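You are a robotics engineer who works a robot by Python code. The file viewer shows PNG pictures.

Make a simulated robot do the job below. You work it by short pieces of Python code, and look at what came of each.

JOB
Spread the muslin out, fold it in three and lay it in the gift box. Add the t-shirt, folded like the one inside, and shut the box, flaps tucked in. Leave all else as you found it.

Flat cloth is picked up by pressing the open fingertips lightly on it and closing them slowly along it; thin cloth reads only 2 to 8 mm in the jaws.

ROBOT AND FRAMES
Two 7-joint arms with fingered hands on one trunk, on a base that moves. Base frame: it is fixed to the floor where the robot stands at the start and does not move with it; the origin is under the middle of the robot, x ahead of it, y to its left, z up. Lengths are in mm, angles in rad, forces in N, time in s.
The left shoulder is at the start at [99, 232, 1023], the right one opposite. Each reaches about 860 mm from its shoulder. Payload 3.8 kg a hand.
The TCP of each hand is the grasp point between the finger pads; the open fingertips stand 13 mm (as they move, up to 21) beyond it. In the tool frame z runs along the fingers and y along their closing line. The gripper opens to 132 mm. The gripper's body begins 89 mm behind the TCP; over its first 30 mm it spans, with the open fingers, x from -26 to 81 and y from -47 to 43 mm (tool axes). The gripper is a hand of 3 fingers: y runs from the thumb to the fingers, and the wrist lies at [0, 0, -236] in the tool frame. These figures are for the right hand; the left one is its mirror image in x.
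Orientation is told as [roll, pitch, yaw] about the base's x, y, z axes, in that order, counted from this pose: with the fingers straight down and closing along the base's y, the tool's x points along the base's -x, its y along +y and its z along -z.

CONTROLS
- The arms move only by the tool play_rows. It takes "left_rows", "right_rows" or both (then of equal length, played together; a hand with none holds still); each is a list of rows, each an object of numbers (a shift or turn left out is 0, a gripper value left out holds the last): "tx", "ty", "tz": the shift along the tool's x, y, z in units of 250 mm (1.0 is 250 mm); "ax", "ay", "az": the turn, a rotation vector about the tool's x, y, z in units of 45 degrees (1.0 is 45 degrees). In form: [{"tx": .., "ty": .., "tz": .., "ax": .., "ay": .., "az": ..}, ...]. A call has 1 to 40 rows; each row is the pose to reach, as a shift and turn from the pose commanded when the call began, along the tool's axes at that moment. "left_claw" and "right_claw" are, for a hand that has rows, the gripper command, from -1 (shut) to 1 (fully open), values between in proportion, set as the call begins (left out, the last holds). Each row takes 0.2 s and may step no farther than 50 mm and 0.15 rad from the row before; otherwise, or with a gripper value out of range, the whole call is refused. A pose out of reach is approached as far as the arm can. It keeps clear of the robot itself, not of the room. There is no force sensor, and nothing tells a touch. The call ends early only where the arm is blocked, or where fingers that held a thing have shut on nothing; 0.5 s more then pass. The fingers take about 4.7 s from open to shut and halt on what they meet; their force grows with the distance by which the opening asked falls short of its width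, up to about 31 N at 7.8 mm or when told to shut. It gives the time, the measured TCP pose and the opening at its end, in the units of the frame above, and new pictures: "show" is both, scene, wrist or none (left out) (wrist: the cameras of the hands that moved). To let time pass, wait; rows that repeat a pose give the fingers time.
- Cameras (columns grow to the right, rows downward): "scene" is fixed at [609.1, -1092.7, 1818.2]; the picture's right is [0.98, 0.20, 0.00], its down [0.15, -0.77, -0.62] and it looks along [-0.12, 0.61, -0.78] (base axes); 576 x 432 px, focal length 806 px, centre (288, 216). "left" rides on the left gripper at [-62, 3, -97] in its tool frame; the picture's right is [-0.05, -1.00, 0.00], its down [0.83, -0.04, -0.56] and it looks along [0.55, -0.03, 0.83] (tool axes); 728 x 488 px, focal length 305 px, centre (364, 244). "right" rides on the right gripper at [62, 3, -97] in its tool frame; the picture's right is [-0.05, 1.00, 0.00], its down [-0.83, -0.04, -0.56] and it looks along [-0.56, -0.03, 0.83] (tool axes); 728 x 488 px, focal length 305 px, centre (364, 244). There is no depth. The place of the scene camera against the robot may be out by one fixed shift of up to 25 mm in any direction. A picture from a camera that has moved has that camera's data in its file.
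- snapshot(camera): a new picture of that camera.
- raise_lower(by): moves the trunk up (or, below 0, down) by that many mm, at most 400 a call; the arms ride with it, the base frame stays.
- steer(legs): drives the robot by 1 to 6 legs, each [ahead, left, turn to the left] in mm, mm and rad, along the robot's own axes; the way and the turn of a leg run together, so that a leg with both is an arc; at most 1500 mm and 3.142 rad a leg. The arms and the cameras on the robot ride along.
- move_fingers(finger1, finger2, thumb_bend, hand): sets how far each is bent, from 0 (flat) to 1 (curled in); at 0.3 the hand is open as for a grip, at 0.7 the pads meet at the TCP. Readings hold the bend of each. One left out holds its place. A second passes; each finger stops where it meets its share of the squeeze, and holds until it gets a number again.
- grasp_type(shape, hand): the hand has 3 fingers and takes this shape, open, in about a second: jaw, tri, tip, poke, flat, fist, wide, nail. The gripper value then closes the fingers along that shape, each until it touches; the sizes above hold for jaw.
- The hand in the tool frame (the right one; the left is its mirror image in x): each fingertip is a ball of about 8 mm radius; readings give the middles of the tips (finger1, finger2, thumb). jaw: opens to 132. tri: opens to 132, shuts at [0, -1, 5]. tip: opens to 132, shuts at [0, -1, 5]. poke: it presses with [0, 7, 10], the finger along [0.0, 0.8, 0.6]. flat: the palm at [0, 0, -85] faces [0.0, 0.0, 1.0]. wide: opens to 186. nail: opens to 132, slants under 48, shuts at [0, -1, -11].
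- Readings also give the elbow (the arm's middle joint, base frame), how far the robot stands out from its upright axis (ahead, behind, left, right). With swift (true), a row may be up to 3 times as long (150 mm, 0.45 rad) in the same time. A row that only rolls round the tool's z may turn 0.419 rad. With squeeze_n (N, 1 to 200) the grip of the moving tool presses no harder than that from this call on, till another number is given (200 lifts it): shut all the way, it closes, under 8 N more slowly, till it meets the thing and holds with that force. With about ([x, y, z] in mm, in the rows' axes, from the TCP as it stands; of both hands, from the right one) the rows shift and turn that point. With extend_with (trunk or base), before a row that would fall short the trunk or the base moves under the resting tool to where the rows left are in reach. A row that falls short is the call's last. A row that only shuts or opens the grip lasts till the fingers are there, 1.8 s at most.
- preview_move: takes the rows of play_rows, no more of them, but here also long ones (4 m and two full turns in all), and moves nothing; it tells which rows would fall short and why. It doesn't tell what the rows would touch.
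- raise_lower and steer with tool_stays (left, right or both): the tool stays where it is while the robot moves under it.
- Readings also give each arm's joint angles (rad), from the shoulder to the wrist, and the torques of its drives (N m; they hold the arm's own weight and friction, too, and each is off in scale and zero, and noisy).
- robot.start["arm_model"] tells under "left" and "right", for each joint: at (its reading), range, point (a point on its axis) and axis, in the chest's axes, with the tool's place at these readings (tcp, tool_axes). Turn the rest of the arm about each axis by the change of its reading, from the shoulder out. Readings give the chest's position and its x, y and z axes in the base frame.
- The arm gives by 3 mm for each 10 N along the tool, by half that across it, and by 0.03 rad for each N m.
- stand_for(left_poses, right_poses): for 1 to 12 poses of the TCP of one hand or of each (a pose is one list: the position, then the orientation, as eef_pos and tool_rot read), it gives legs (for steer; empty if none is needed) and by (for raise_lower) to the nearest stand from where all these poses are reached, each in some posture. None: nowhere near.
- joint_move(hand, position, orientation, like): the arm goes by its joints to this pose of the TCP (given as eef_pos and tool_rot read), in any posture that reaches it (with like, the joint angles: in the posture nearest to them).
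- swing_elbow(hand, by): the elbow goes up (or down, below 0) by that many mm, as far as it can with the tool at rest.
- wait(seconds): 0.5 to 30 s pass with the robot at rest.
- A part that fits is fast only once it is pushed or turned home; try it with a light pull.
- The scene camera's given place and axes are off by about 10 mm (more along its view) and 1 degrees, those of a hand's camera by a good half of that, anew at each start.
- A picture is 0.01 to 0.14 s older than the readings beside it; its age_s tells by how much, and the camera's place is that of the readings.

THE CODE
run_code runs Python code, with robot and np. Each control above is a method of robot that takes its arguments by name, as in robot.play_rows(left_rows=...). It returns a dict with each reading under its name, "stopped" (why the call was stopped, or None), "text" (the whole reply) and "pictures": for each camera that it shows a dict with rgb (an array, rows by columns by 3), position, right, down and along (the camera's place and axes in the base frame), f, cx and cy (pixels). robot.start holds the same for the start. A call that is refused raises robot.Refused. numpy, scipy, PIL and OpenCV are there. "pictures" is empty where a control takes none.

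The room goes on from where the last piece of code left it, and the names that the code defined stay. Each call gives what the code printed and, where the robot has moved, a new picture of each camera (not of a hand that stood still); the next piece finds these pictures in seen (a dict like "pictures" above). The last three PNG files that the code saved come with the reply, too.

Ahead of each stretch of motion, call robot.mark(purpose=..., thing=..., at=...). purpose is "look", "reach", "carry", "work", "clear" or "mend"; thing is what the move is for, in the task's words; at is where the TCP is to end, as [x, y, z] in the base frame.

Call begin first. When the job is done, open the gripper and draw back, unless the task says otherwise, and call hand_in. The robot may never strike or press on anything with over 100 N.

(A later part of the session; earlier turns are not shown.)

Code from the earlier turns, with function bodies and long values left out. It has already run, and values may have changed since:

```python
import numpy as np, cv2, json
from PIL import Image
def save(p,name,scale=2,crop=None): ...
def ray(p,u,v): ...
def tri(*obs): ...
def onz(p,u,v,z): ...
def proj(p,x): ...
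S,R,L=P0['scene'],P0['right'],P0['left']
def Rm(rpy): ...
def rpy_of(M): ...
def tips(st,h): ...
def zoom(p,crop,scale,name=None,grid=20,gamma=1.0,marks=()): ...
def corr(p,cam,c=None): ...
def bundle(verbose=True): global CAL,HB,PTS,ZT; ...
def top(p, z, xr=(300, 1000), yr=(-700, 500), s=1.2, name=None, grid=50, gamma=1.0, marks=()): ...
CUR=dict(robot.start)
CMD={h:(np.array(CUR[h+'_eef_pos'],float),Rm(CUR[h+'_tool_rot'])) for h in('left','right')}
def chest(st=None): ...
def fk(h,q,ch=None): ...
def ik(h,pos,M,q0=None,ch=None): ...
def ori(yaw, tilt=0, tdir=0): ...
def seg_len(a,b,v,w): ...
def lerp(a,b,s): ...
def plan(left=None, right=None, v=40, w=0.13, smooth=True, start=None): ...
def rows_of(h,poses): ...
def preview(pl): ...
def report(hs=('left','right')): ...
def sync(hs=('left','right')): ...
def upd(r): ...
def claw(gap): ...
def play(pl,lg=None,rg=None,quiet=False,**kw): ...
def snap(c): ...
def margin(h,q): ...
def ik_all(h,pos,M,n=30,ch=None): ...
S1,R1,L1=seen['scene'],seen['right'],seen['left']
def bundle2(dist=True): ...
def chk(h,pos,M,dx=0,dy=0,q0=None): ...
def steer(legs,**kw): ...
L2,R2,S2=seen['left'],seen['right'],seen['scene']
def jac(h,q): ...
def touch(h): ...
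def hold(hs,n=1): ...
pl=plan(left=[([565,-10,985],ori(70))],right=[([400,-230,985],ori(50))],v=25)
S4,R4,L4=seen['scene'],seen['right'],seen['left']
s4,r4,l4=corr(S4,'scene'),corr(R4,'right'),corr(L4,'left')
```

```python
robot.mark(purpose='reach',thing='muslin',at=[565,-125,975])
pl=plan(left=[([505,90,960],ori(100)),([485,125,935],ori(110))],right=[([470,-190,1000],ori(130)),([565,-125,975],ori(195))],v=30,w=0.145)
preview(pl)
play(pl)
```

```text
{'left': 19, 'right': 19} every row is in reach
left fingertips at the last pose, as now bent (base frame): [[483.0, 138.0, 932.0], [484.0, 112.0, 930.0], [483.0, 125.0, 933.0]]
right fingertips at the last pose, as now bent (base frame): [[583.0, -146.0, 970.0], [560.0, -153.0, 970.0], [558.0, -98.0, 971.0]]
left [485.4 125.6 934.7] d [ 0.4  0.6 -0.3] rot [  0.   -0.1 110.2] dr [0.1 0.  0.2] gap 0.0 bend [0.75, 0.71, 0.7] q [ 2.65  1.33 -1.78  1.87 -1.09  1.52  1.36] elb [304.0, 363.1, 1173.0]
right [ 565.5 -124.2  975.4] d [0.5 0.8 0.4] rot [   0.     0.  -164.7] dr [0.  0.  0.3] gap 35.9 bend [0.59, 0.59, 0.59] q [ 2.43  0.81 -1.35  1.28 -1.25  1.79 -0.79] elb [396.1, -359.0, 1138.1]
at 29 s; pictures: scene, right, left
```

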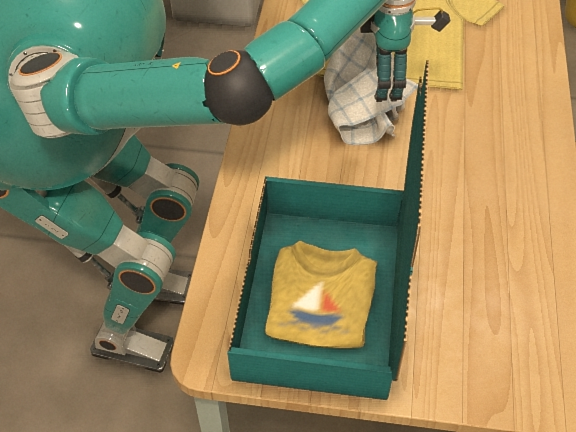

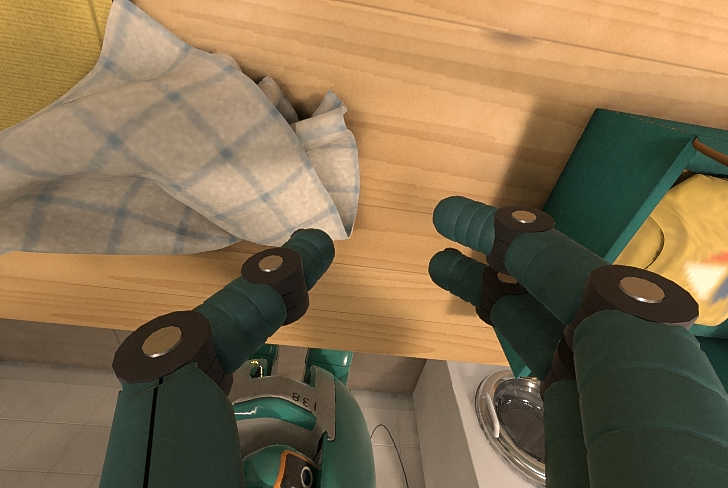

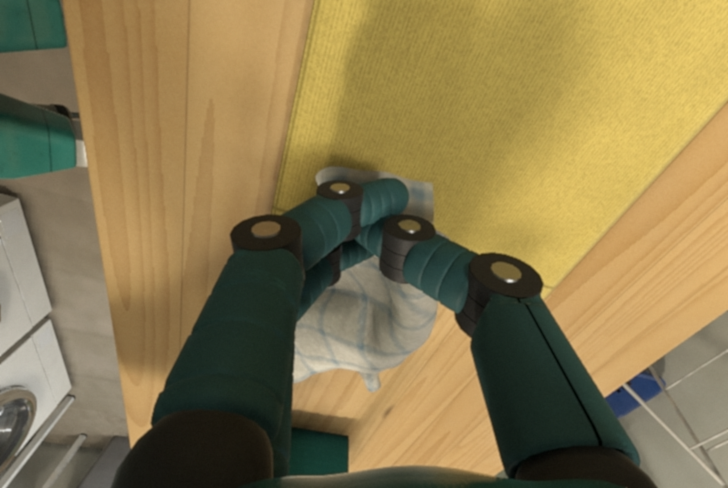

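```python
S5,R5,L5=seen['scene'],seen['right'],seen['left']
s5,r5,l5=corr(S5,'scene'),corr(R5,'right'),corr(L5,'left')
zoom(R5,(0,0,380,270),3,'a.png',gamma=.8);zoom(S5,(310,20,450,160),7,'b.png')
a=top(r5,828,(420,700),(-180,160),3,grid=20);b=top(l5,828,(420,700),(-180,160),3,grid=20)
Image.fromarray(np.hstack([a,b])).save('c.png')
```

```text
at 29 s; pictures: a.png, b.png
```

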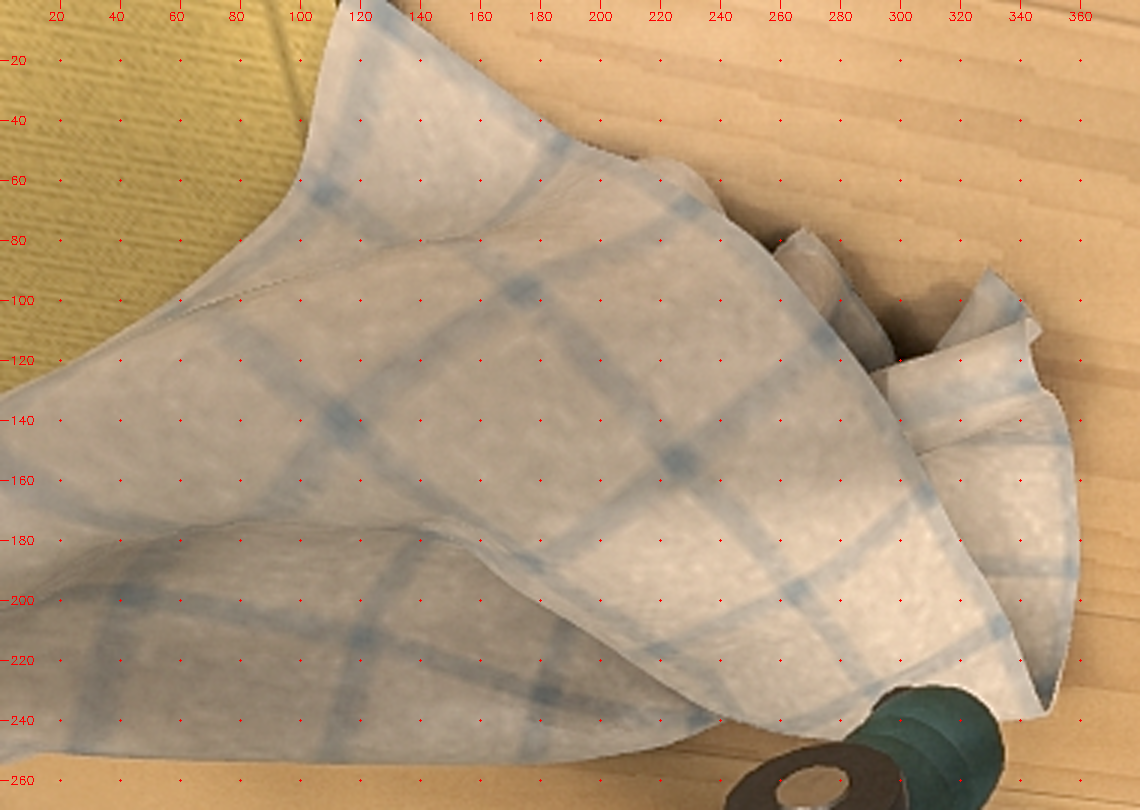

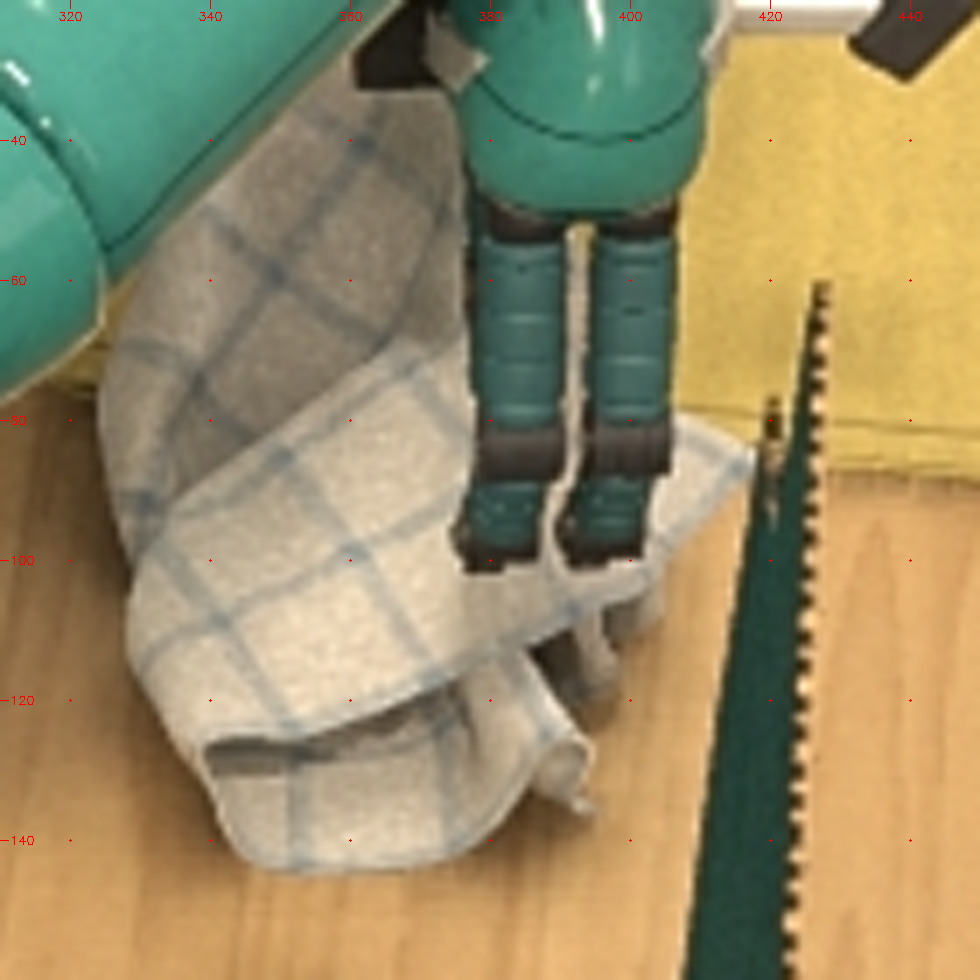

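```python
for n,a,b in(('B00',(415.5,86.5),(123,3)),('i1',(403,100),(187,50)),('i2',(392,107),(229,69)),('i3',(373,117),(275,113)),('i4',(351,124),(308,163)),('i3j5',(361,99),(227,154)),('i4j5',(343,108),(265,197)),('i2j4',(368,72),(114,142)),('D',(395,135),(330,91))):
    print(n,tri((s5,*a),(r5,*b)))
for z in(830,850,870): print(z,onz(r5,108,65,z),onz(r5,174,97,z))
zoom(L5,(280,240,460,400),6,'a.png',gamma=.7)
```

```text
B00 (array([614.6,  52. , 817.4]), [0.3, 0.3])
i1 (array([596.2,  16.4, 813. ]), [0.4, 0.4])
i2 (array([585. , -11.9, 816.7]), [5.8, 5.8])
i3 (array([558.2, -43.5, 813.8]), [9.3, 9.3])
i4 (array([523.3, -72. , 814.9]), [10.5, 10.5])
i3j5 (array([525.8,  -9.4, 821.7]), [4.3, 4.3])
i4j5 (array([497.1, -42.3, 825.6]), [3.2, 3.2])
i2j4 (array([522.2,  74. , 820. ]), [2.6, 2.6])
D (array([593.3, -86.1, 824.6]), [0.2, 0.2])
830 [577.9  61.1 830. ] [566.9  20.2 830. ]
850 [582.2  46.8 850. ] [572.1   9.5 850. ]
870 [586.4  32.6 870. ] [577.2  -1.3 870. ]
at 29 s; pictures: a.png
```

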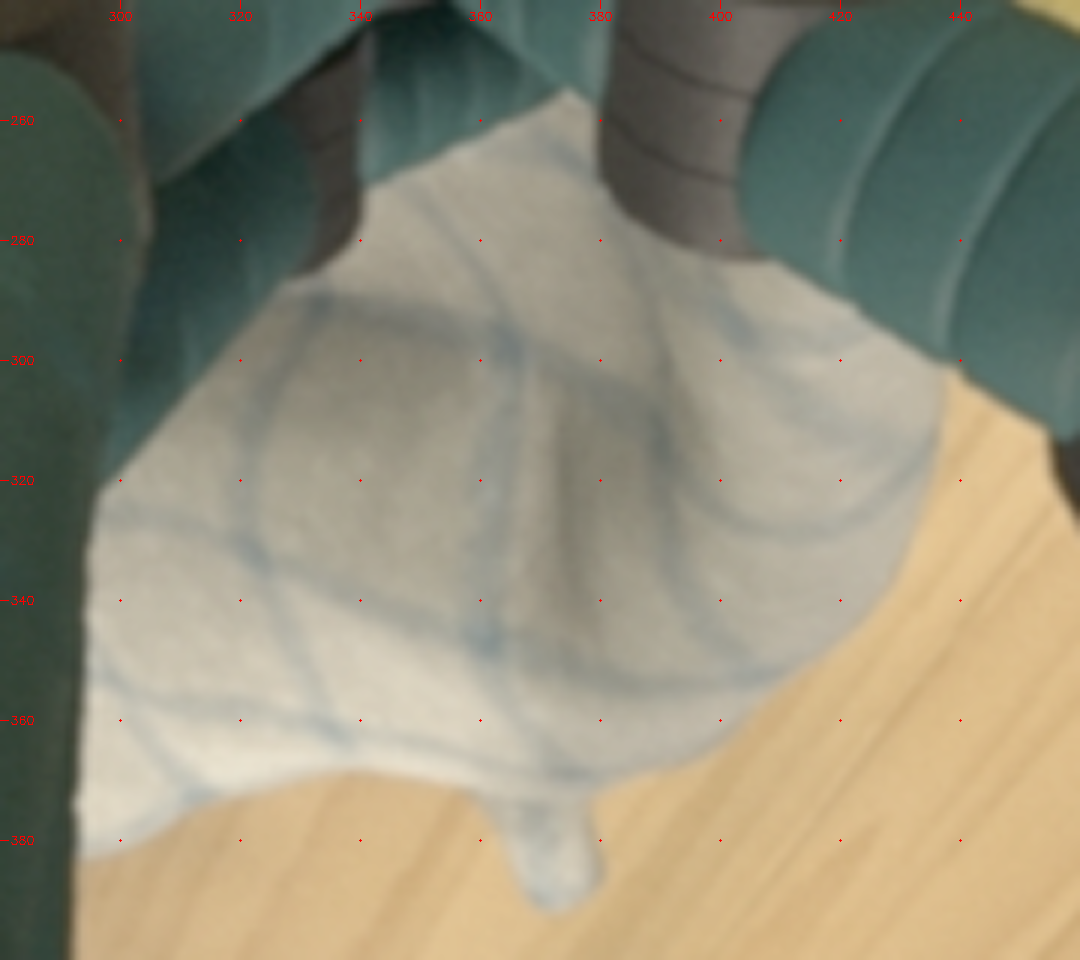

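```python
robot.mark(purpose='reach',thing='muslin',at=[592,-20,935])
pl=plan(right=[([592,-20,935],ori(215))],v=35)
preview(pl);play(pl)
R6=snap('right');r6=corr(R6,'right')
zoom(R6,(100,0,520,300),3,'a.png',gamma=.8,marks=[proj(r6,onz(r5,123,3,z)) for z in(830,850,870)])
```

```text
{'right': 5} every row is in reach
right fingertips at the last pose, as now bent (base frame): [[617.0, -34.0, 930.0], [597.0, -47.0, 930.0], [577.0, 3.0, 931.0]]
right [592.  -19.6 935. ] d [0.  0.4 0. ] rot [   0.2    0.1 -145.1] dr [-0.1 -0.2 -0.1] gap 35.9 bend [0.59, 0.59, 0.59] q [ 2.42  0.44 -1.36  0.88 -1.34  1.75 -1.2 ] elb [406.0, -246.0, 1111.9]
at 30 s; pictures: scene, right, a.png
```

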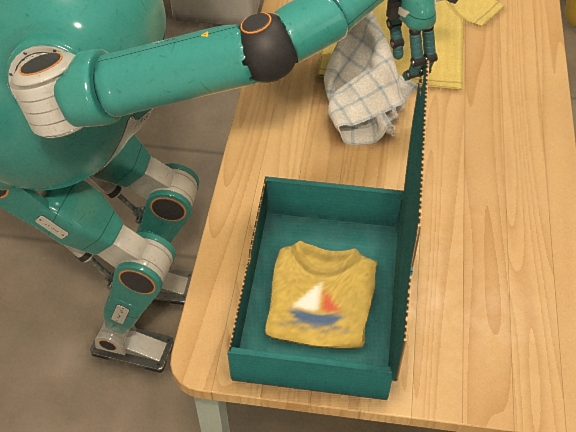

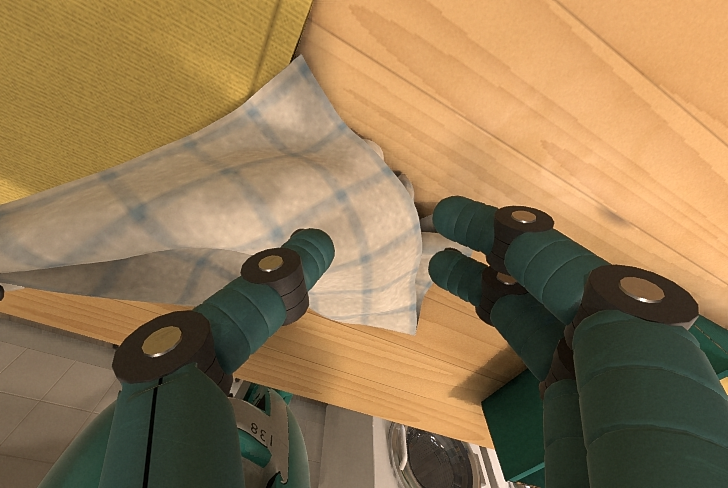

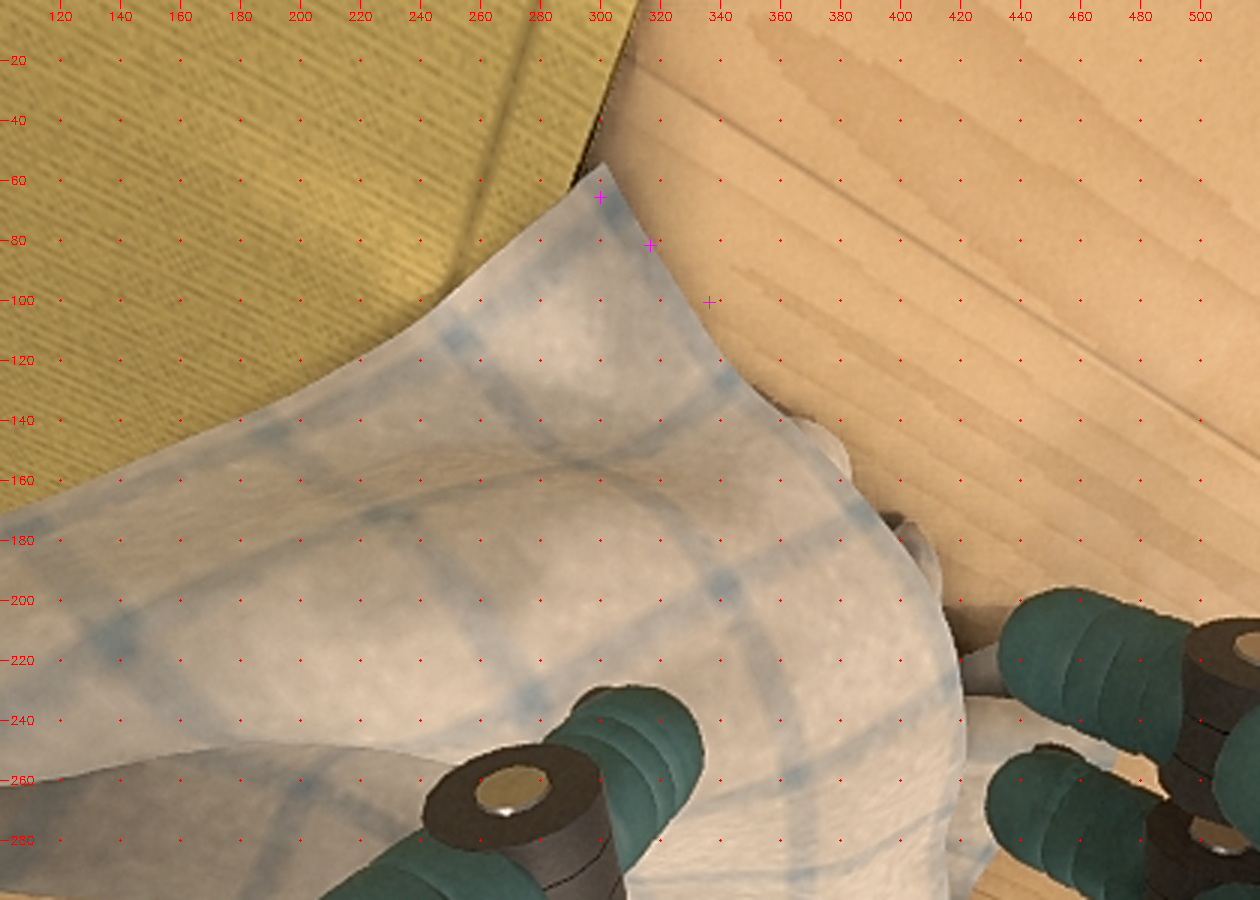

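```python
for n,a,b in(('i0j6',(123,3),(301,67)),('i0j5',(108,65),(252,113)),('i1j6',(187,50),(342,128)),('i2j6',(229,69),(387,172)),('i2j5',(174,97),(340,194)),('i2j4',(114,142),(277,235)),('i3j5',(227,154),(365,259)),('i1j5',(145,80),(292,155))):
    print(n,tri((r5,*a),(r6,*b)))
print('B',onz(r6,301.5,54,828),'hem',onz(r6,313,0,828),onz(r6,291,61,828))
print('heap',tri((r5,222,53),(r6,372,141)),tri((r5,268,77),(r6,402,174)))
```

```text
i0j6 (array([615. ,  43.2, 831.3]), [0.0, 0.0])
i0j5 (array([579.4,  56.9, 835.6]), [0.2, 0.2])
i1j6 (array([598.3,   8.3, 829.9]), [0.3, 0.3])
i2j6 (array([595.7, -25.7, 849.9]), [0.0, 0.0])
i2j5 (array([579.3,  -4.8, 876.1]), [0.5, 0.5])
i2j4 (array([557. ,  14.4, 902.9]), [0.5, 0.5])
i3j5 (array([555. , -35.7, 883.2]), [0.3, 0.3])
i1j5 (array([577.2,  25.9, 851.4]), [1.5, 1.5])
B [620.2  46.1 828. ] hem [644.3  51.1 828. ] [614.2  49.6 828. ]
heap (array([600.7, -12.2, 825.4]), [0.1, 0.1]) (array([592.4, -42.2, 822.7]), [0.0, 0.0])
at 30 s; pictures: none, as the robot has not moved
```

```python
robot.mark(purpose='reach',thing='muslin',at=[597,27,836])
pl=plan(right=[([603,22,890],ori(243)),([598,27,860],ori(249))],v=25)
preview(pl);play(pl)
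R7=snap('right');r7=corr(R7,'right')
t=tips(CUR,'right');print(t)
zoom(R7,(200,40,560,320),3,'a.png',gamma=.8,marks=[proj(r7,[x[0],x[1],828]) for x in t]+[proj(r7,[598,27,828]),proj(r7,[620,46,828])])
```

```text
{'right': 6} every row is in reach
right fingertips at the last pose, as now bent (base frame): [[627.0, 30.0, 855.0], [618.0, 7.0, 855.0], [573.0, 37.0, 856.0]]
right [598.1  28.  860.3] d [0.1 1.  0.3] rot [   0.1   -0.2 -111. ] dr [-0.2 -0.  -0. ] gap 35.9 bend [0.59, 0.59, 0.59] q [ 2.33  0.26 -1.38  0.71 -1.42  1.65 -1.82] elb [403.0, -196.0, 1068.0]
[[626.48422429  29.06861218 856.11862708]
 [618.04838906   7.13182286 855.18913347]
 [572.12077693  37.8717565  855.94472824]]
at 32 s; pictures: scene, right, a.png
```

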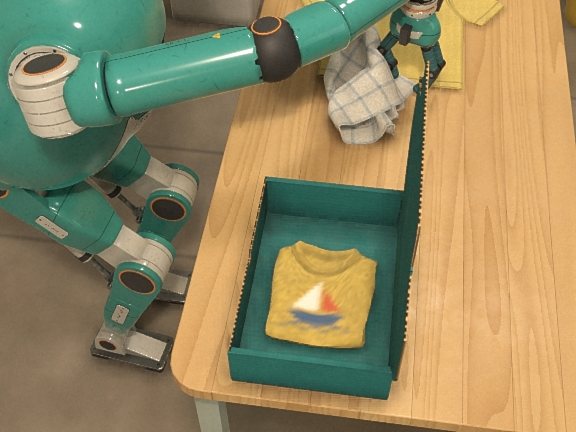

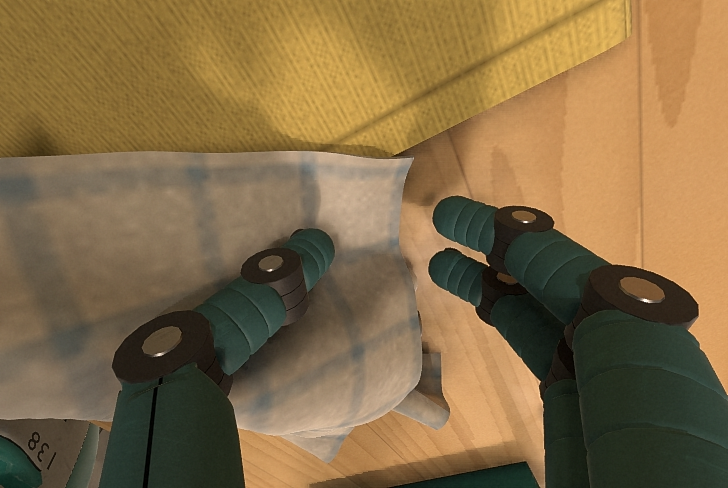

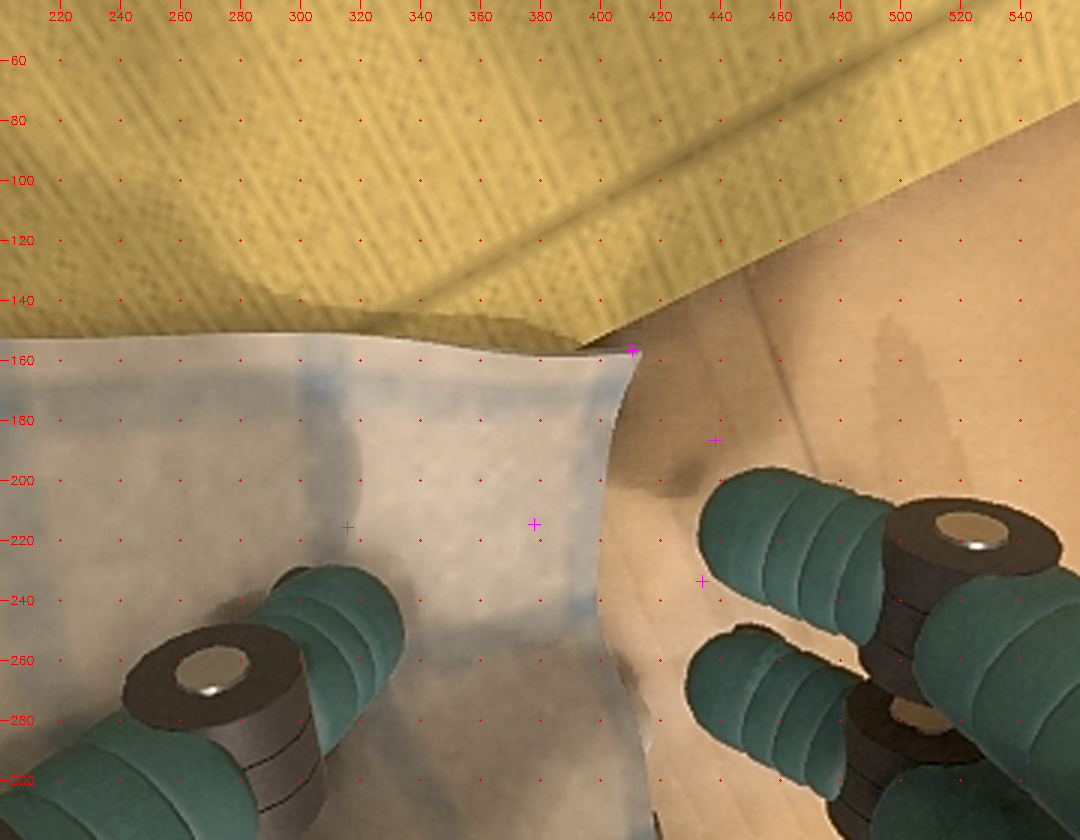

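```python
touch('right')
play(plan(right=[([591,28,848],None),([590,28,836.5],None)],v=[15,7]));touch('right')
if CUR['right_eef_pos'][2]-CMD['right'][0][2]<1.0:
    play(plan(right=[([590,28,834],None)]));touch('right')
Ra=snap('right')
play(hold(['right'],2),rg=0);touch('right')
Rb=snap('right')
robot.mark(purpose='work',thing='muslin',at=[585,10,885])
play(plan(right=[([589,25,852],None),([583,5,885],ori(243))],v=[12,25]));touch('right')
Image.fromarray(np.hstack([zoom(Ra,(240,110,520,330),2,grid=0),zoom(Rb,(240,110,520,330),2,grid=0)])).save('a.png')
```

```text
right z 860.3 dz 0.3 tips [[11.2, 26.1, 4.2], [-12.3, 26.1, 5.2], [-0.1, -27.8, 4.3]] tq [13.15, 5.09, 3.91, -0.69, -0.01, -0.07, 0.05] Jz [ 0.55  0.18  0.2  -0.04 -0.    0.    0.  ]
right [590.3  28.7 838.1] d [0.3 0.7 1.6] rot [   0.    -0.1 -111.1] dr [-0.1  0.  -0.1] gap 36.1 bend [0.59, 0.59, 0.59] q [ 2.29  0.29 -1.39  0.8  -1.43  1.61 -1.76] elb [408.1, -207.1, 1057.9]
right z 838.1 dz 1.6 tips [[11.2, 26.1, 4.2], [-12.3, 26.1, 5.2], [-0.1, -27.8, 4.3]] tq [11.96, 3.92, 3.68, -1.03, -0.09, -0.1, 0.0] Jz [ 0.54  0.17  0.22 -0.04 -0.    0.    0.  ]
right [588.9  29.1 838.2] d [-1.1  1.1  1.7] rot [  -0.1   -0.1 -111.1] dr [-0.1  0.1 -0.1] gap 0.0 bend [0.73, 0.73, 0.67] q [ 2.29  0.29 -1.38  0.81 -1.42  1.61 -1.76] elb [407.9, -208.0, 1057.9]
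right z 838.2 dz 1.7 tips [[12.0, -0.4, 4.1], [-12.0, -1.1, 3.8], [0.2, -12.4, 2.7]] tq [11.7, 4.68, 3.22, -1.42, -0.36, 0.05, -0.06] Jz [ 0.54  0.17  0.22 -0.04  0.    0.   -0.  ]
right [583.    5.4 885.8] d [0.  0.4 0.8] rot [   0.    -0.1 -116.9] dr [-0.1  0.1  0.1] gap 0.0 bend [0.73, 0.73, 0.67] q [ 2.34  0.4  -1.35  0.92 -1.39  1.68 -1.62] elb [411.1, -236.1, 1085.1]
right z 885.8 dz 0.8 tips [[12.0, -0.4, 4.1], [-12.0, -1.1, 3.8], [0.2, -11.3, 2.4]] tq [13.21, 4.14, 4.73, -1.26, 0.01, 0.04, -0.05] Jz [ 0.53  0.17  0.24 -0.05 -0.   -0.   -0.  ]
at 37 s; pictures: scene, right, a.png
```

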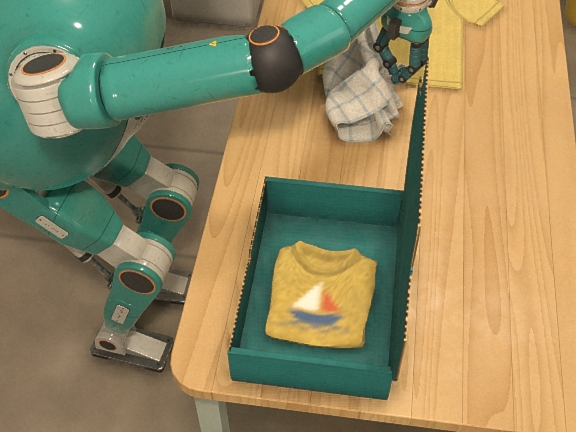

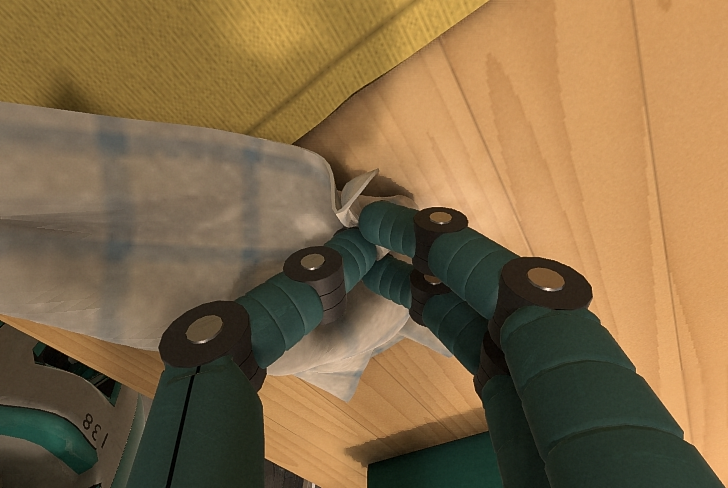

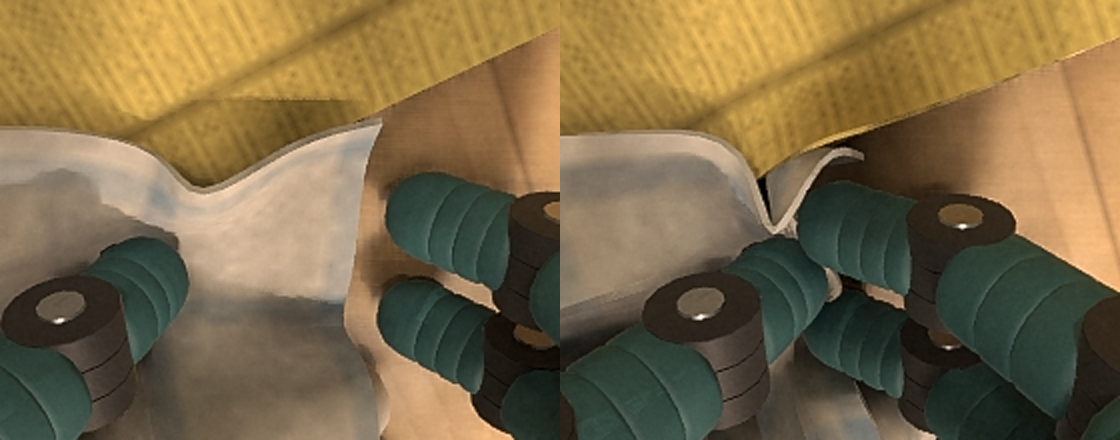

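```python
TH=np.radians(3.6);U=np.array([np.cos(TH),np.sin(TH),0]);V=np.array([-np.sin(TH),np.cos(TH),0]);Z=np.array([0,0,1.])
def mp(x,z,v=0): # point on the muslin's centre line at base x, offset v to the left
    return np.array([x,-100+(x-620)*np.tan(TH),z])+v*V
def trace(pl,hs=None):
    for h in pl:
        q=None
        for i,(p,M) in enumerate(pl[h]):
            q,e=ik(h,p,M,q)
            if i%4==0 or i==len(pl[h])-1:
                pts=fk(h,q)[2];print(h,i,p.round(),'e%.0f'%e,q.round(2),'elb',pts[3].round(),'wr',pts[5].round())
pl=plan(left=[([470,80,990],ori(105)),(mp(410,1080,92),ori(93.6)),(mp(310,1080,92),ori(93.6))],
        right=[([540,-80,990],ori(215)),(mp(410,1080,-92),ori(183.6)),(mp(310,1080,-92),ori(183.6))],v=30)
preview(pl);trace(pl)
```

```text
{'left': 16, 'right': 16} every row is in reach
left fingertips at the last pose, as now bent (base frame): [[306.0, -15.0, 1078.0], [299.0, -39.0, 1074.0], [300.0, -27.0, 1078.0]]
right fingertips at the last pose, as now bent (base frame): [[328.0, -210.0, 1076.0], [304.0, -210.0, 1076.0], [315.0, -200.0, 1077.0]]
left 0 [483. 120. 941.] e0 [ 2.66  1.32 -1.77  1.87 -1.08  1.53  1.36] elb [ 305.  360. 1176.] wr [ 483.  120. 1177.]
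left 4 [471.  83. 986.] e0 [ 2.73  1.23 -1.72  1.81 -1.    1.6   1.35] elb [ 311.  334. 1197.] wr [ 471.   83. 1223.]
left 8 [ 434.   25. 1039.] e0 [ 2.83  1.1  -1.64  1.76 -0.88  1.67  1.38] elb [ 313.  294. 1228.] wr [ 434.   25. 1275.]
left 12 [ 377.  -23. 1080.] e0 [ 2.94  1.   -1.56  1.75 -0.76  1.7   1.44] elb [ 302.  260. 1257.] wr [ 377.  -23. 1316.]
left 15 [ 304.  -28. 1080.] e0 [ 2.95  1.02 -1.41  1.93 -0.68  1.68  1.66] elb [ 294.  266. 1261.] wr [ 304.  -28. 1316.]
right 0 [579.  -4. 896.] e0 [ 2.35  0.44 -1.35  0.98 -1.38  1.69 -1.55] elb [ 412. -249. 1091.] wr [ 578.   -4. 1132.]
right 4 [543. -74. 983.] e0 [ 2.45  0.7  -1.3   1.26 -1.25  1.81 -1.07] elb [ 400. -325. 1141.] wr [ 543.  -74. 1219.]
right 8 [ 473. -148. 1039.] e0 [ 2.54  0.98 -1.26  1.59 -1.08  1.87 -0.61] elb [ 365. -408. 1174.] wr [ 472. -148. 1275.]
right 12 [ 389. -207. 1080.] e0 [ 2.66  1.21 -1.23  1.84 -0.88  1.92 -0.25] elb [ 315. -470. 1196.] wr [ 389. -207. 1316.]
right 15 [ 316. -211. 1080.] e0 [ 2.74  1.29 -1.18  2.04 -0.71  1.88 -0.08] elb [ 291. -488. 1206.] wr [ 316. -211. 1316.]
at 37 s; pictures: scene
```

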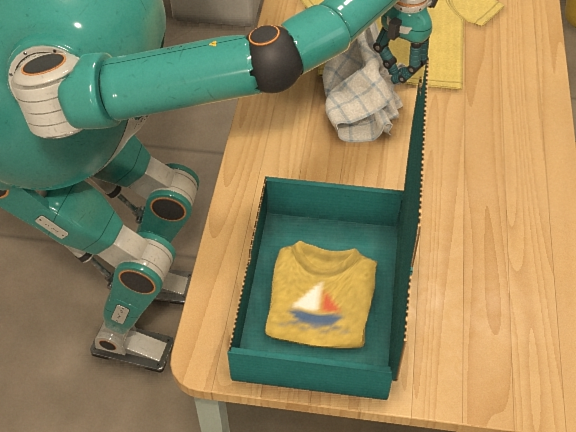

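```python
robot.mark(purpose='work',thing='muslin',at=mp(340,1090,-92).round().tolist())
pl=plan(left=[([470,80,990],ori(105)),(mp(420,1085,92),ori(93.6)),(mp(340,1090,92),ori(93.6))],
        right=[([540,-80,990],ori(215)),(mp(420,1085,-92),ori(183.6)),(mp(340,1090,-92),ori(183.6))],v=25)
play(pl)
```

```text
left [ 334.4  -24.7 1089.4] d [ 0.2  1.1 -0.6] rot [ 0.1 -0.1 93.6] dr [ 0.1  0.1 -0. ] gap 0.0 bend [0.75, 0.71, 0.7] q [ 2.81  0.99 -1.27  1.83 -0.77  1.8   1.66] elb [320.9, 259.9, 1238.1]
right [ 345.5 -209.2 1089.8] d [-0.3  0.2 -0.2] rot [   0.1    0.1 -176.4] dr [-0.1 -0.1 -0. ] gap 0.0 bend [0.73, 0.73, 0.68] q [ 2.77  1.26 -1.25  1.94 -0.76  1.9  -0.18] elb [293.0, -479.7, 1211.0]
at 41 s; pictures: scene, right, left
```

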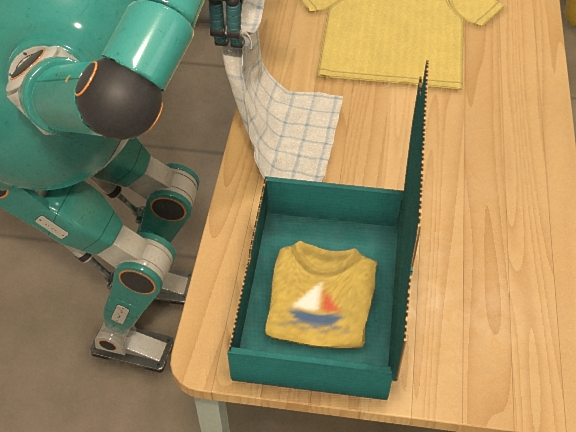

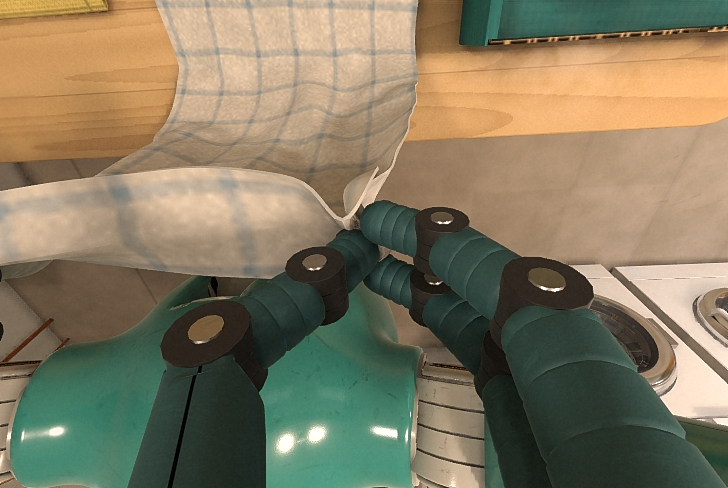

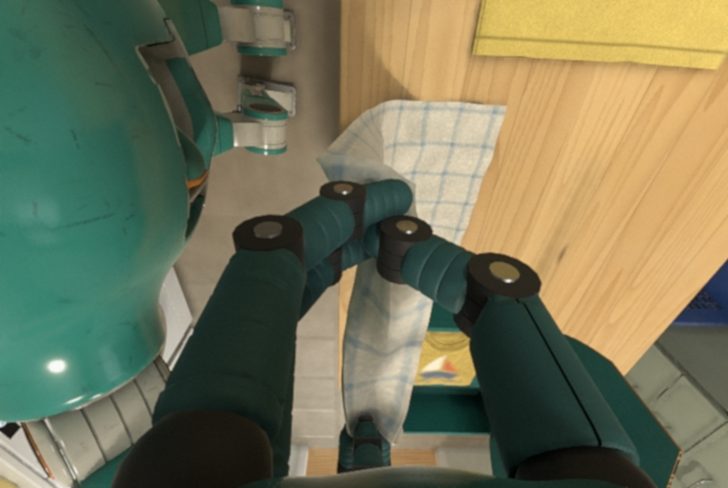

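```python
S8,R8,L8=seen['scene'],seen['right'],seen['left']
s8,r8,l8=corr(S8,'scene'),corr(R8,'right'),corr(L8,'left')
a=top(l8,826,(300,600),(-320,100),2.5);b=top(r8,826,(300,600),(-320,100),2.5)
Image.fromarray(np.vstack([a,b])).save('a.png')
H0=np.array([622,-278,904.]);H1=np.array([642.3,-581.4,904.]);hv=(H0-H1)/np.linalg.norm(H0-H1);hn=np.cross(hv,Z)
def onplane(p,u,v,p0,n):
    o,d=ray(p,u,v);return (o+d*((p0-o)@n)/(d@n)).round(1)
def planeview(p,p0,ax,ay,ar,br,s=1.5,gamma=.6):
    A,B=np.meshgrid(ar[0]+np.arange(int((ar[1]-ar[0])*s))/s,br[1]-np.arange(int((br[1]-br[0])*s))/s)
    r=p0+A[...,None]*ax+B[...,None]*ay-p['position'];d=r@p['along'];d[d<1]=1e-3
    u=p['cx']+p['f']*(r@p['right'])/d-.5;v=p['cy']+p['f']*(r@p['down'])/d-.5
    im=cv2.remap(np.asarray(p['rgb']),u.astype(np.float32),v.astype(np.float32),cv2.INTER_CUBIC);im=(255*(im/255.)**gamma).astype(np.uint8)
    for x in range(int(ar[0]//50+1)*50,int(ar[1]),50):
        cv2.putText(im,str(x),(int((x-ar[0])*s)-12,12),0,.4,(255,0,0),1)
        for y in range(int(br[0]//50+1)*50,int(br[1]),50):
            cv2.drawMarker(im,(int((x-ar[0])*s),int((br[1]-y)*s)),(255,0,0),cv2.MARKER_CROSS,5,1);cv2.putText(im,str(y),(2,int((br[1]-y)*s)+4),0,.4,(255,0,0),1)
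    return im
ims=[planeview(corr(p,c),H0,-hv,Z,(-150,400),(-100,350),1.2) for p,c in((R1,'right'),(R2,'right'),(L8,'left'),(S,'scene'))]
Image.fromarray(np.vstack([np.hstack(ims[:2]),np.hstack(ims[2:])])).save('b.png')
```

```text
at 41 s; pictures: a.png, b.png
```

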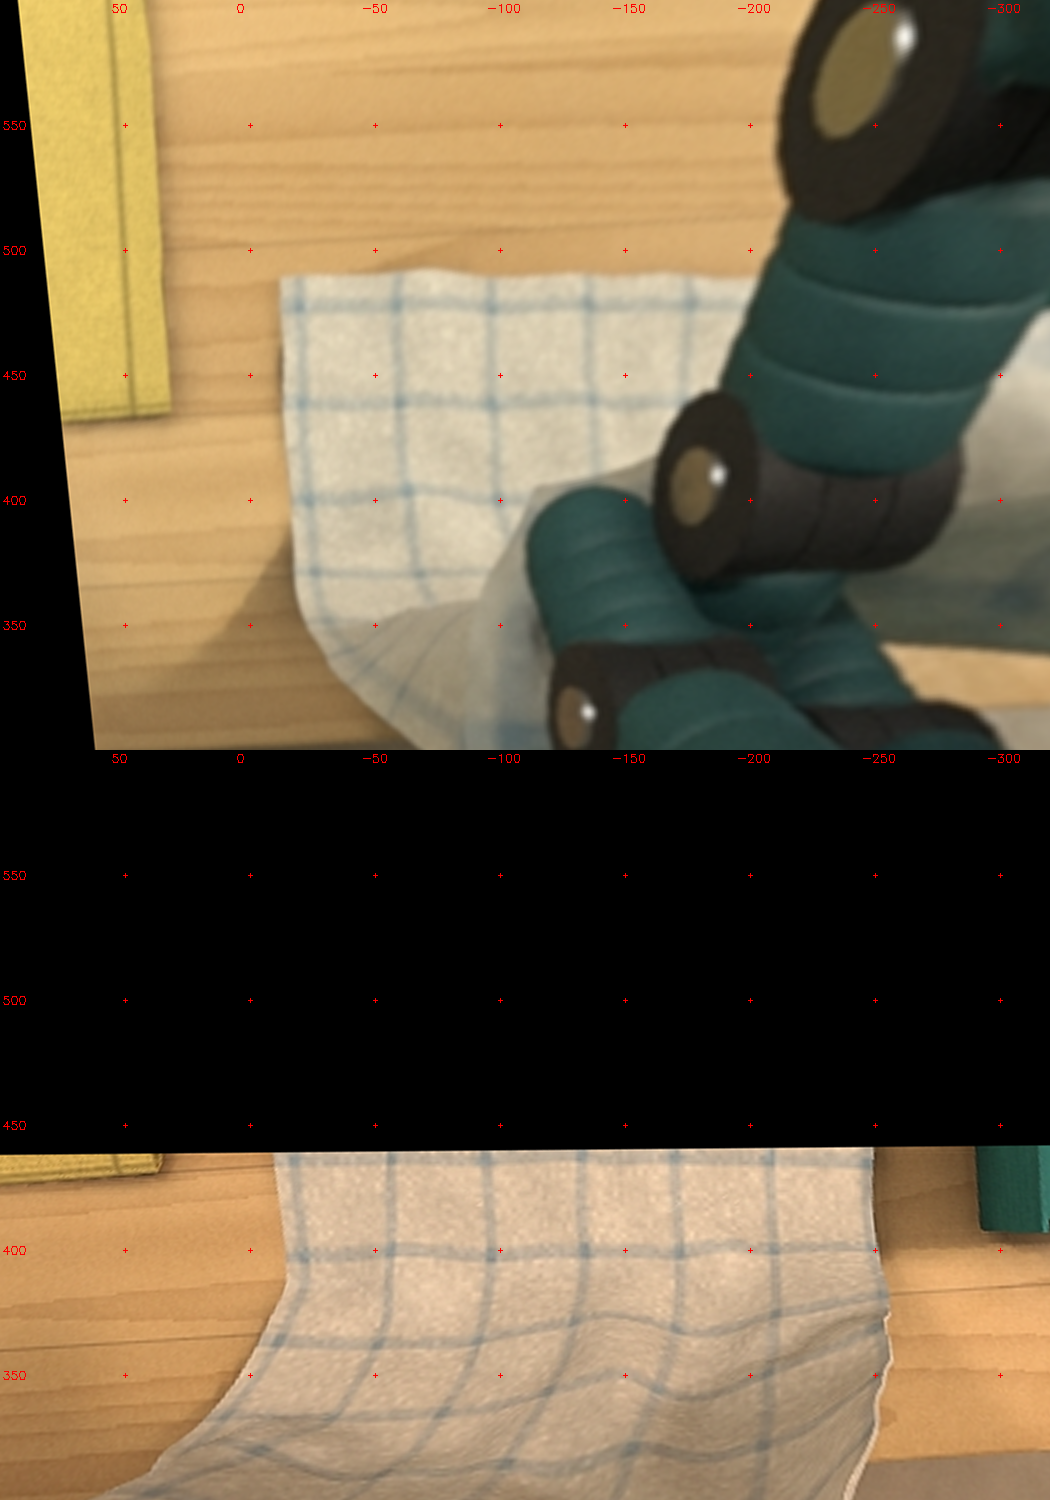

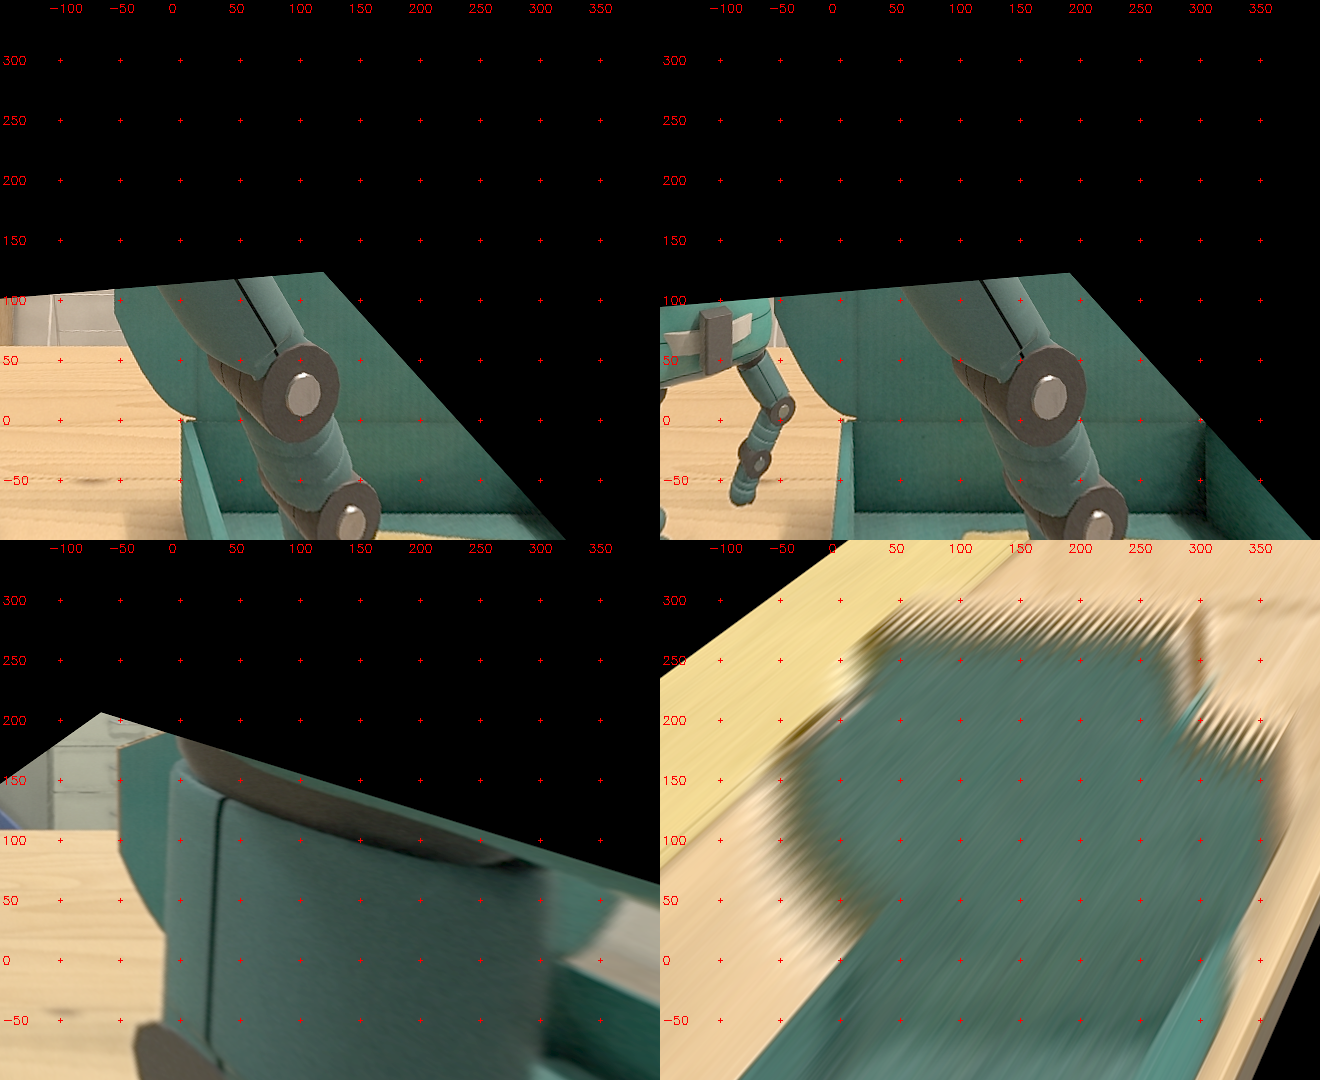

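```python
def mp(x,z,v=0): return np.array([x,-92+(x-620)*np.tan(TH),z])+v*V
def handpts(h,p,M,gap=0,q=None):
    # spheres (centre,radius) that cover hand and forearm
    sx=1 if h=='right' else -1;g=gap/2
    loc=[((0,0,5),14+g)]
    for s in(1,-1):
        xs=(12,-12) if s==1 else (0,)
        for x in xs:
            loc+=[((x,s*(8+g),5),8),((x,s*(27+g*.85),-12),11),((x,s*(48+g*.45),-40),13),((x,s*(40+g*.2),-65),13),((x,s*32,-88),14)]
    loc=loc[1:]+[((0,20,-110),28),((0,-20,-110),28),((0,0,-140),40),((0,0,-180),42),((0,0,-236),48),((sx*66,3,-105),18),((sx*45,3,-125),15)]
    out=[(p+M@np.array(c,float),r) for c,r in loc]
    if q is not None:
        pts=fk(h,q)[2]
        out+=[(pts[5]+(pts[3]-pts[5])*s,50) for s in np.linspace(.1,1,8)]
    return out
from matplotlib.path import Path as MPath
```

```text
Traceback (most recent call last):
  File "code32", line 17, in <module>
    from matplotlib.path import Path as MPath
ModuleNotFoundError: No module named 'matplotlib'
at 41 s; pictures: none, as the robot has not moved
```

```python
LIDPOLY=np.array([(0,-80),(0,0),(-15,14),(-38,50),(-56,92),(-56,180),(10,208),(20,285),(285,285),(295,208),(361,180),(361,92),(343,50),(320,14),(305,0),(305,-80)],np.float32)
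def lid_dist(c):
    r=c-H0;a,b,n=-r@hv,r[2],r@hn
    d=-cv2.pointPolygonTest(LIDPOLY,(float(a),float(b)),True)
    return np.hypot(max(d,0),n)
def clear(pl,gap=0,every=1):
    for h in pl:
        q=None;worst=(1e9,);low=1e9
        for i,(p,M) in enumerate(pl[h]):
            q,e=ik(h,p,M,q)
            for k,(c,r) in enumerate(handpts(h,p,M,gap,q)):
                d=lid_dist(c)-r
                if d<worst[0]: worst=(round(d,1),i,k)
                if k%5 or k>=15: low=min(low,c[2]-r)
        print(h,'lid clearance',worst,'lowest non-tip %.0f'%low,'q end',q.round(2),'err %.1f'%e)
OL,OR=93.6,183.6
lw=[(mp(345,1215,92),ori(OL,15,0)),(mp(292,1205,92),ori(OL,0,0)),(mp(292,1130,92),ori(OL)),(mp(450,985,92),ori(OL,5,0)),(mp(600,875,92),ori(OL,15,-10)),(mp(690,852,92),ori(OL,22,-15))]
rw=[(mp(345,1215,-92),ori(OR,15,0)),(mp(292,1205,-92),ori(OR,0,0)),(mp(292,1130,-92),ori(OR)),(mp(450,985,-92),ori(OR,10,-30)),(mp(600,875,-92),ori(OR,28,-40)),(mp(690,852,-92),ori(OR,38,-35))]
pl=plan(left=lw,right=rw,v=28);preview(pl);clear(pl);trace(pl)
```

```text
{'left': 28, 'right': 28} left hand would fall short: row 5, 6, 7 (row 5: joint 1, 6 at its end (1 is at the shoulder); short by 27.0 mm and 0.052 rad; another posture of the arm reaches the last pose; with extend_with the robot looks for a place from which the rows are in reach)
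right hand would fall short: row 4, 5, 6, 7, 8 (row 4: joint 1, 6 at its end (1 is at the shoulder); short by 15.0 mm and 0.035 rad; another posture of the arm reaches the last pose; with extend_with the robot looks for a place from which the rows are in reach)
left fingertips at the last pose, as now bent (base frame): [[688.0, 17.0, 850.0], [681.0, -8.0, 846.0], [680.0, 4.0, 849.0]]
right fingertips at the last pose, as now bent (base frame): [[708.0, -178.0, 855.0], [688.0, -181.0, 843.0], [697.0, -170.0, 847.0]]
left lid clearance (np.float64(193.9), 24, 17) lowest non-tip 841 q end [ 2.24  0.88 -1.49  1.37 -1.61  1.24  1.08] err 0.0
right lid clearance (np.float64(23.7), 23, 2) lowest non-tip 840 q end [ 2.37  0.72 -1.75  1.37 -1.87  1.44 -0.43] err 0.0
left 0 [ 335.  -25. 1104.] e0 [ 2.84  0.98 -1.27  1.8  -0.77  1.83  1.66] elb [ 316.  258. 1244.] wr [ 328.  -25. 1340.]
left 4 [ 339.  -17. 1215.] e21 [ 2.95  0.97 -1.11  1.62 -0.91  1.99  1.61] elb [ 292.  253. 1268.] wr [ 279.    1. 1430.]
left 8 [ 286.  -21. 1150.] e0 [ 2.91  0.96 -1.17  1.74 -0.64  1.93  1.76] elb [ 302.  250. 1261.] wr [ 286.  -21. 1387.]
left 12 [ 353.  -17. 1069.] e0 [ 2.73  1.01 -1.24  1.88 -0.86  1.79  1.66] elb [ 333.  270. 1220.] wr [ 344.  -17. 1305.]
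left 16 [435. -11. 994.] e0 [ 2.56  1.02 -1.33  1.87 -1.11  1.69  1.52] elb [ 359.  278. 1177.] wr [ 416.  -12. 1229.]
left 20 [524.  -6. 927.] e0 [ 2.42  1.   -1.42  1.78 -1.35  1.54  1.37] elb [ 379.  280. 1138.] wr [ 482.   -0. 1159.]
left 24 [617.  -0. 869.] e0 [ 2.29  0.94 -1.49  1.57 -1.55  1.36  1.22] elb [ 396.  270. 1099.] wr [ 550.   14. 1096.]
left 27 [684.   4. 852.] e0 [ 2.24  0.88 -1.49  1.37 -1.61  1.24  1.08] elb [ 406.  255. 1079.] wr [ 599.   27. 1071.]
right 0 [ 346. -209. 1104.] e0 [ 2.79  1.25 -1.25  1.91 -0.77  1.92 -0.18] elb [ 291. -477. 1217.] wr [ 339. -208. 1340.]
right 4 [ 351. -201. 1215.] e28 [ 2.95  1.21 -1.16  1.73 -0.89  1.99 -0.23] elb [ 269. -463. 1248.] wr [ 288. -223. 1424.]
right 8 [ 298. -204. 1150.] e0 [ 2.94  1.22 -1.25  1.84 -0.61  1.99 -0.1 ] elb [ 271. -466. 1244.] wr [ 298. -204. 1387.]
right 12 [ 365. -200. 1069.] e0 [ 2.78  1.23 -1.32  1.98 -0.86  1.84 -0.19] elb [ 298. -472. 1214.] wr [ 349. -191. 1304.]
right 16 [ 446. -195.  994.] e0 [ 2.62  1.17 -1.43  1.96 -1.15  1.71 -0.28] elb [ 331. -460. 1183.] wr [ 413. -176. 1227.]
right 20 [ 535. -190.  927.] e0 [ 2.51  1.02 -1.57  1.83 -1.45  1.63 -0.33] elb [ 368. -422. 1158.] wr [ 473. -141. 1150.]
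right 24 [ 629. -184.  869.] e0 [ 2.41  0.83 -1.69  1.59 -1.72  1.53 -0.38] elb [ 399. -371. 1124.] wr [ 534. -109. 1073.]
right 27 [ 696. -179.  852.] e0 [ 2.37  0.72 -1.75  1.37 -1.87  1.44 -0.43] elb [ 412. -337. 1102.] wr [ 576.  -96. 1038.]
at 42 s; pictures: scene
```

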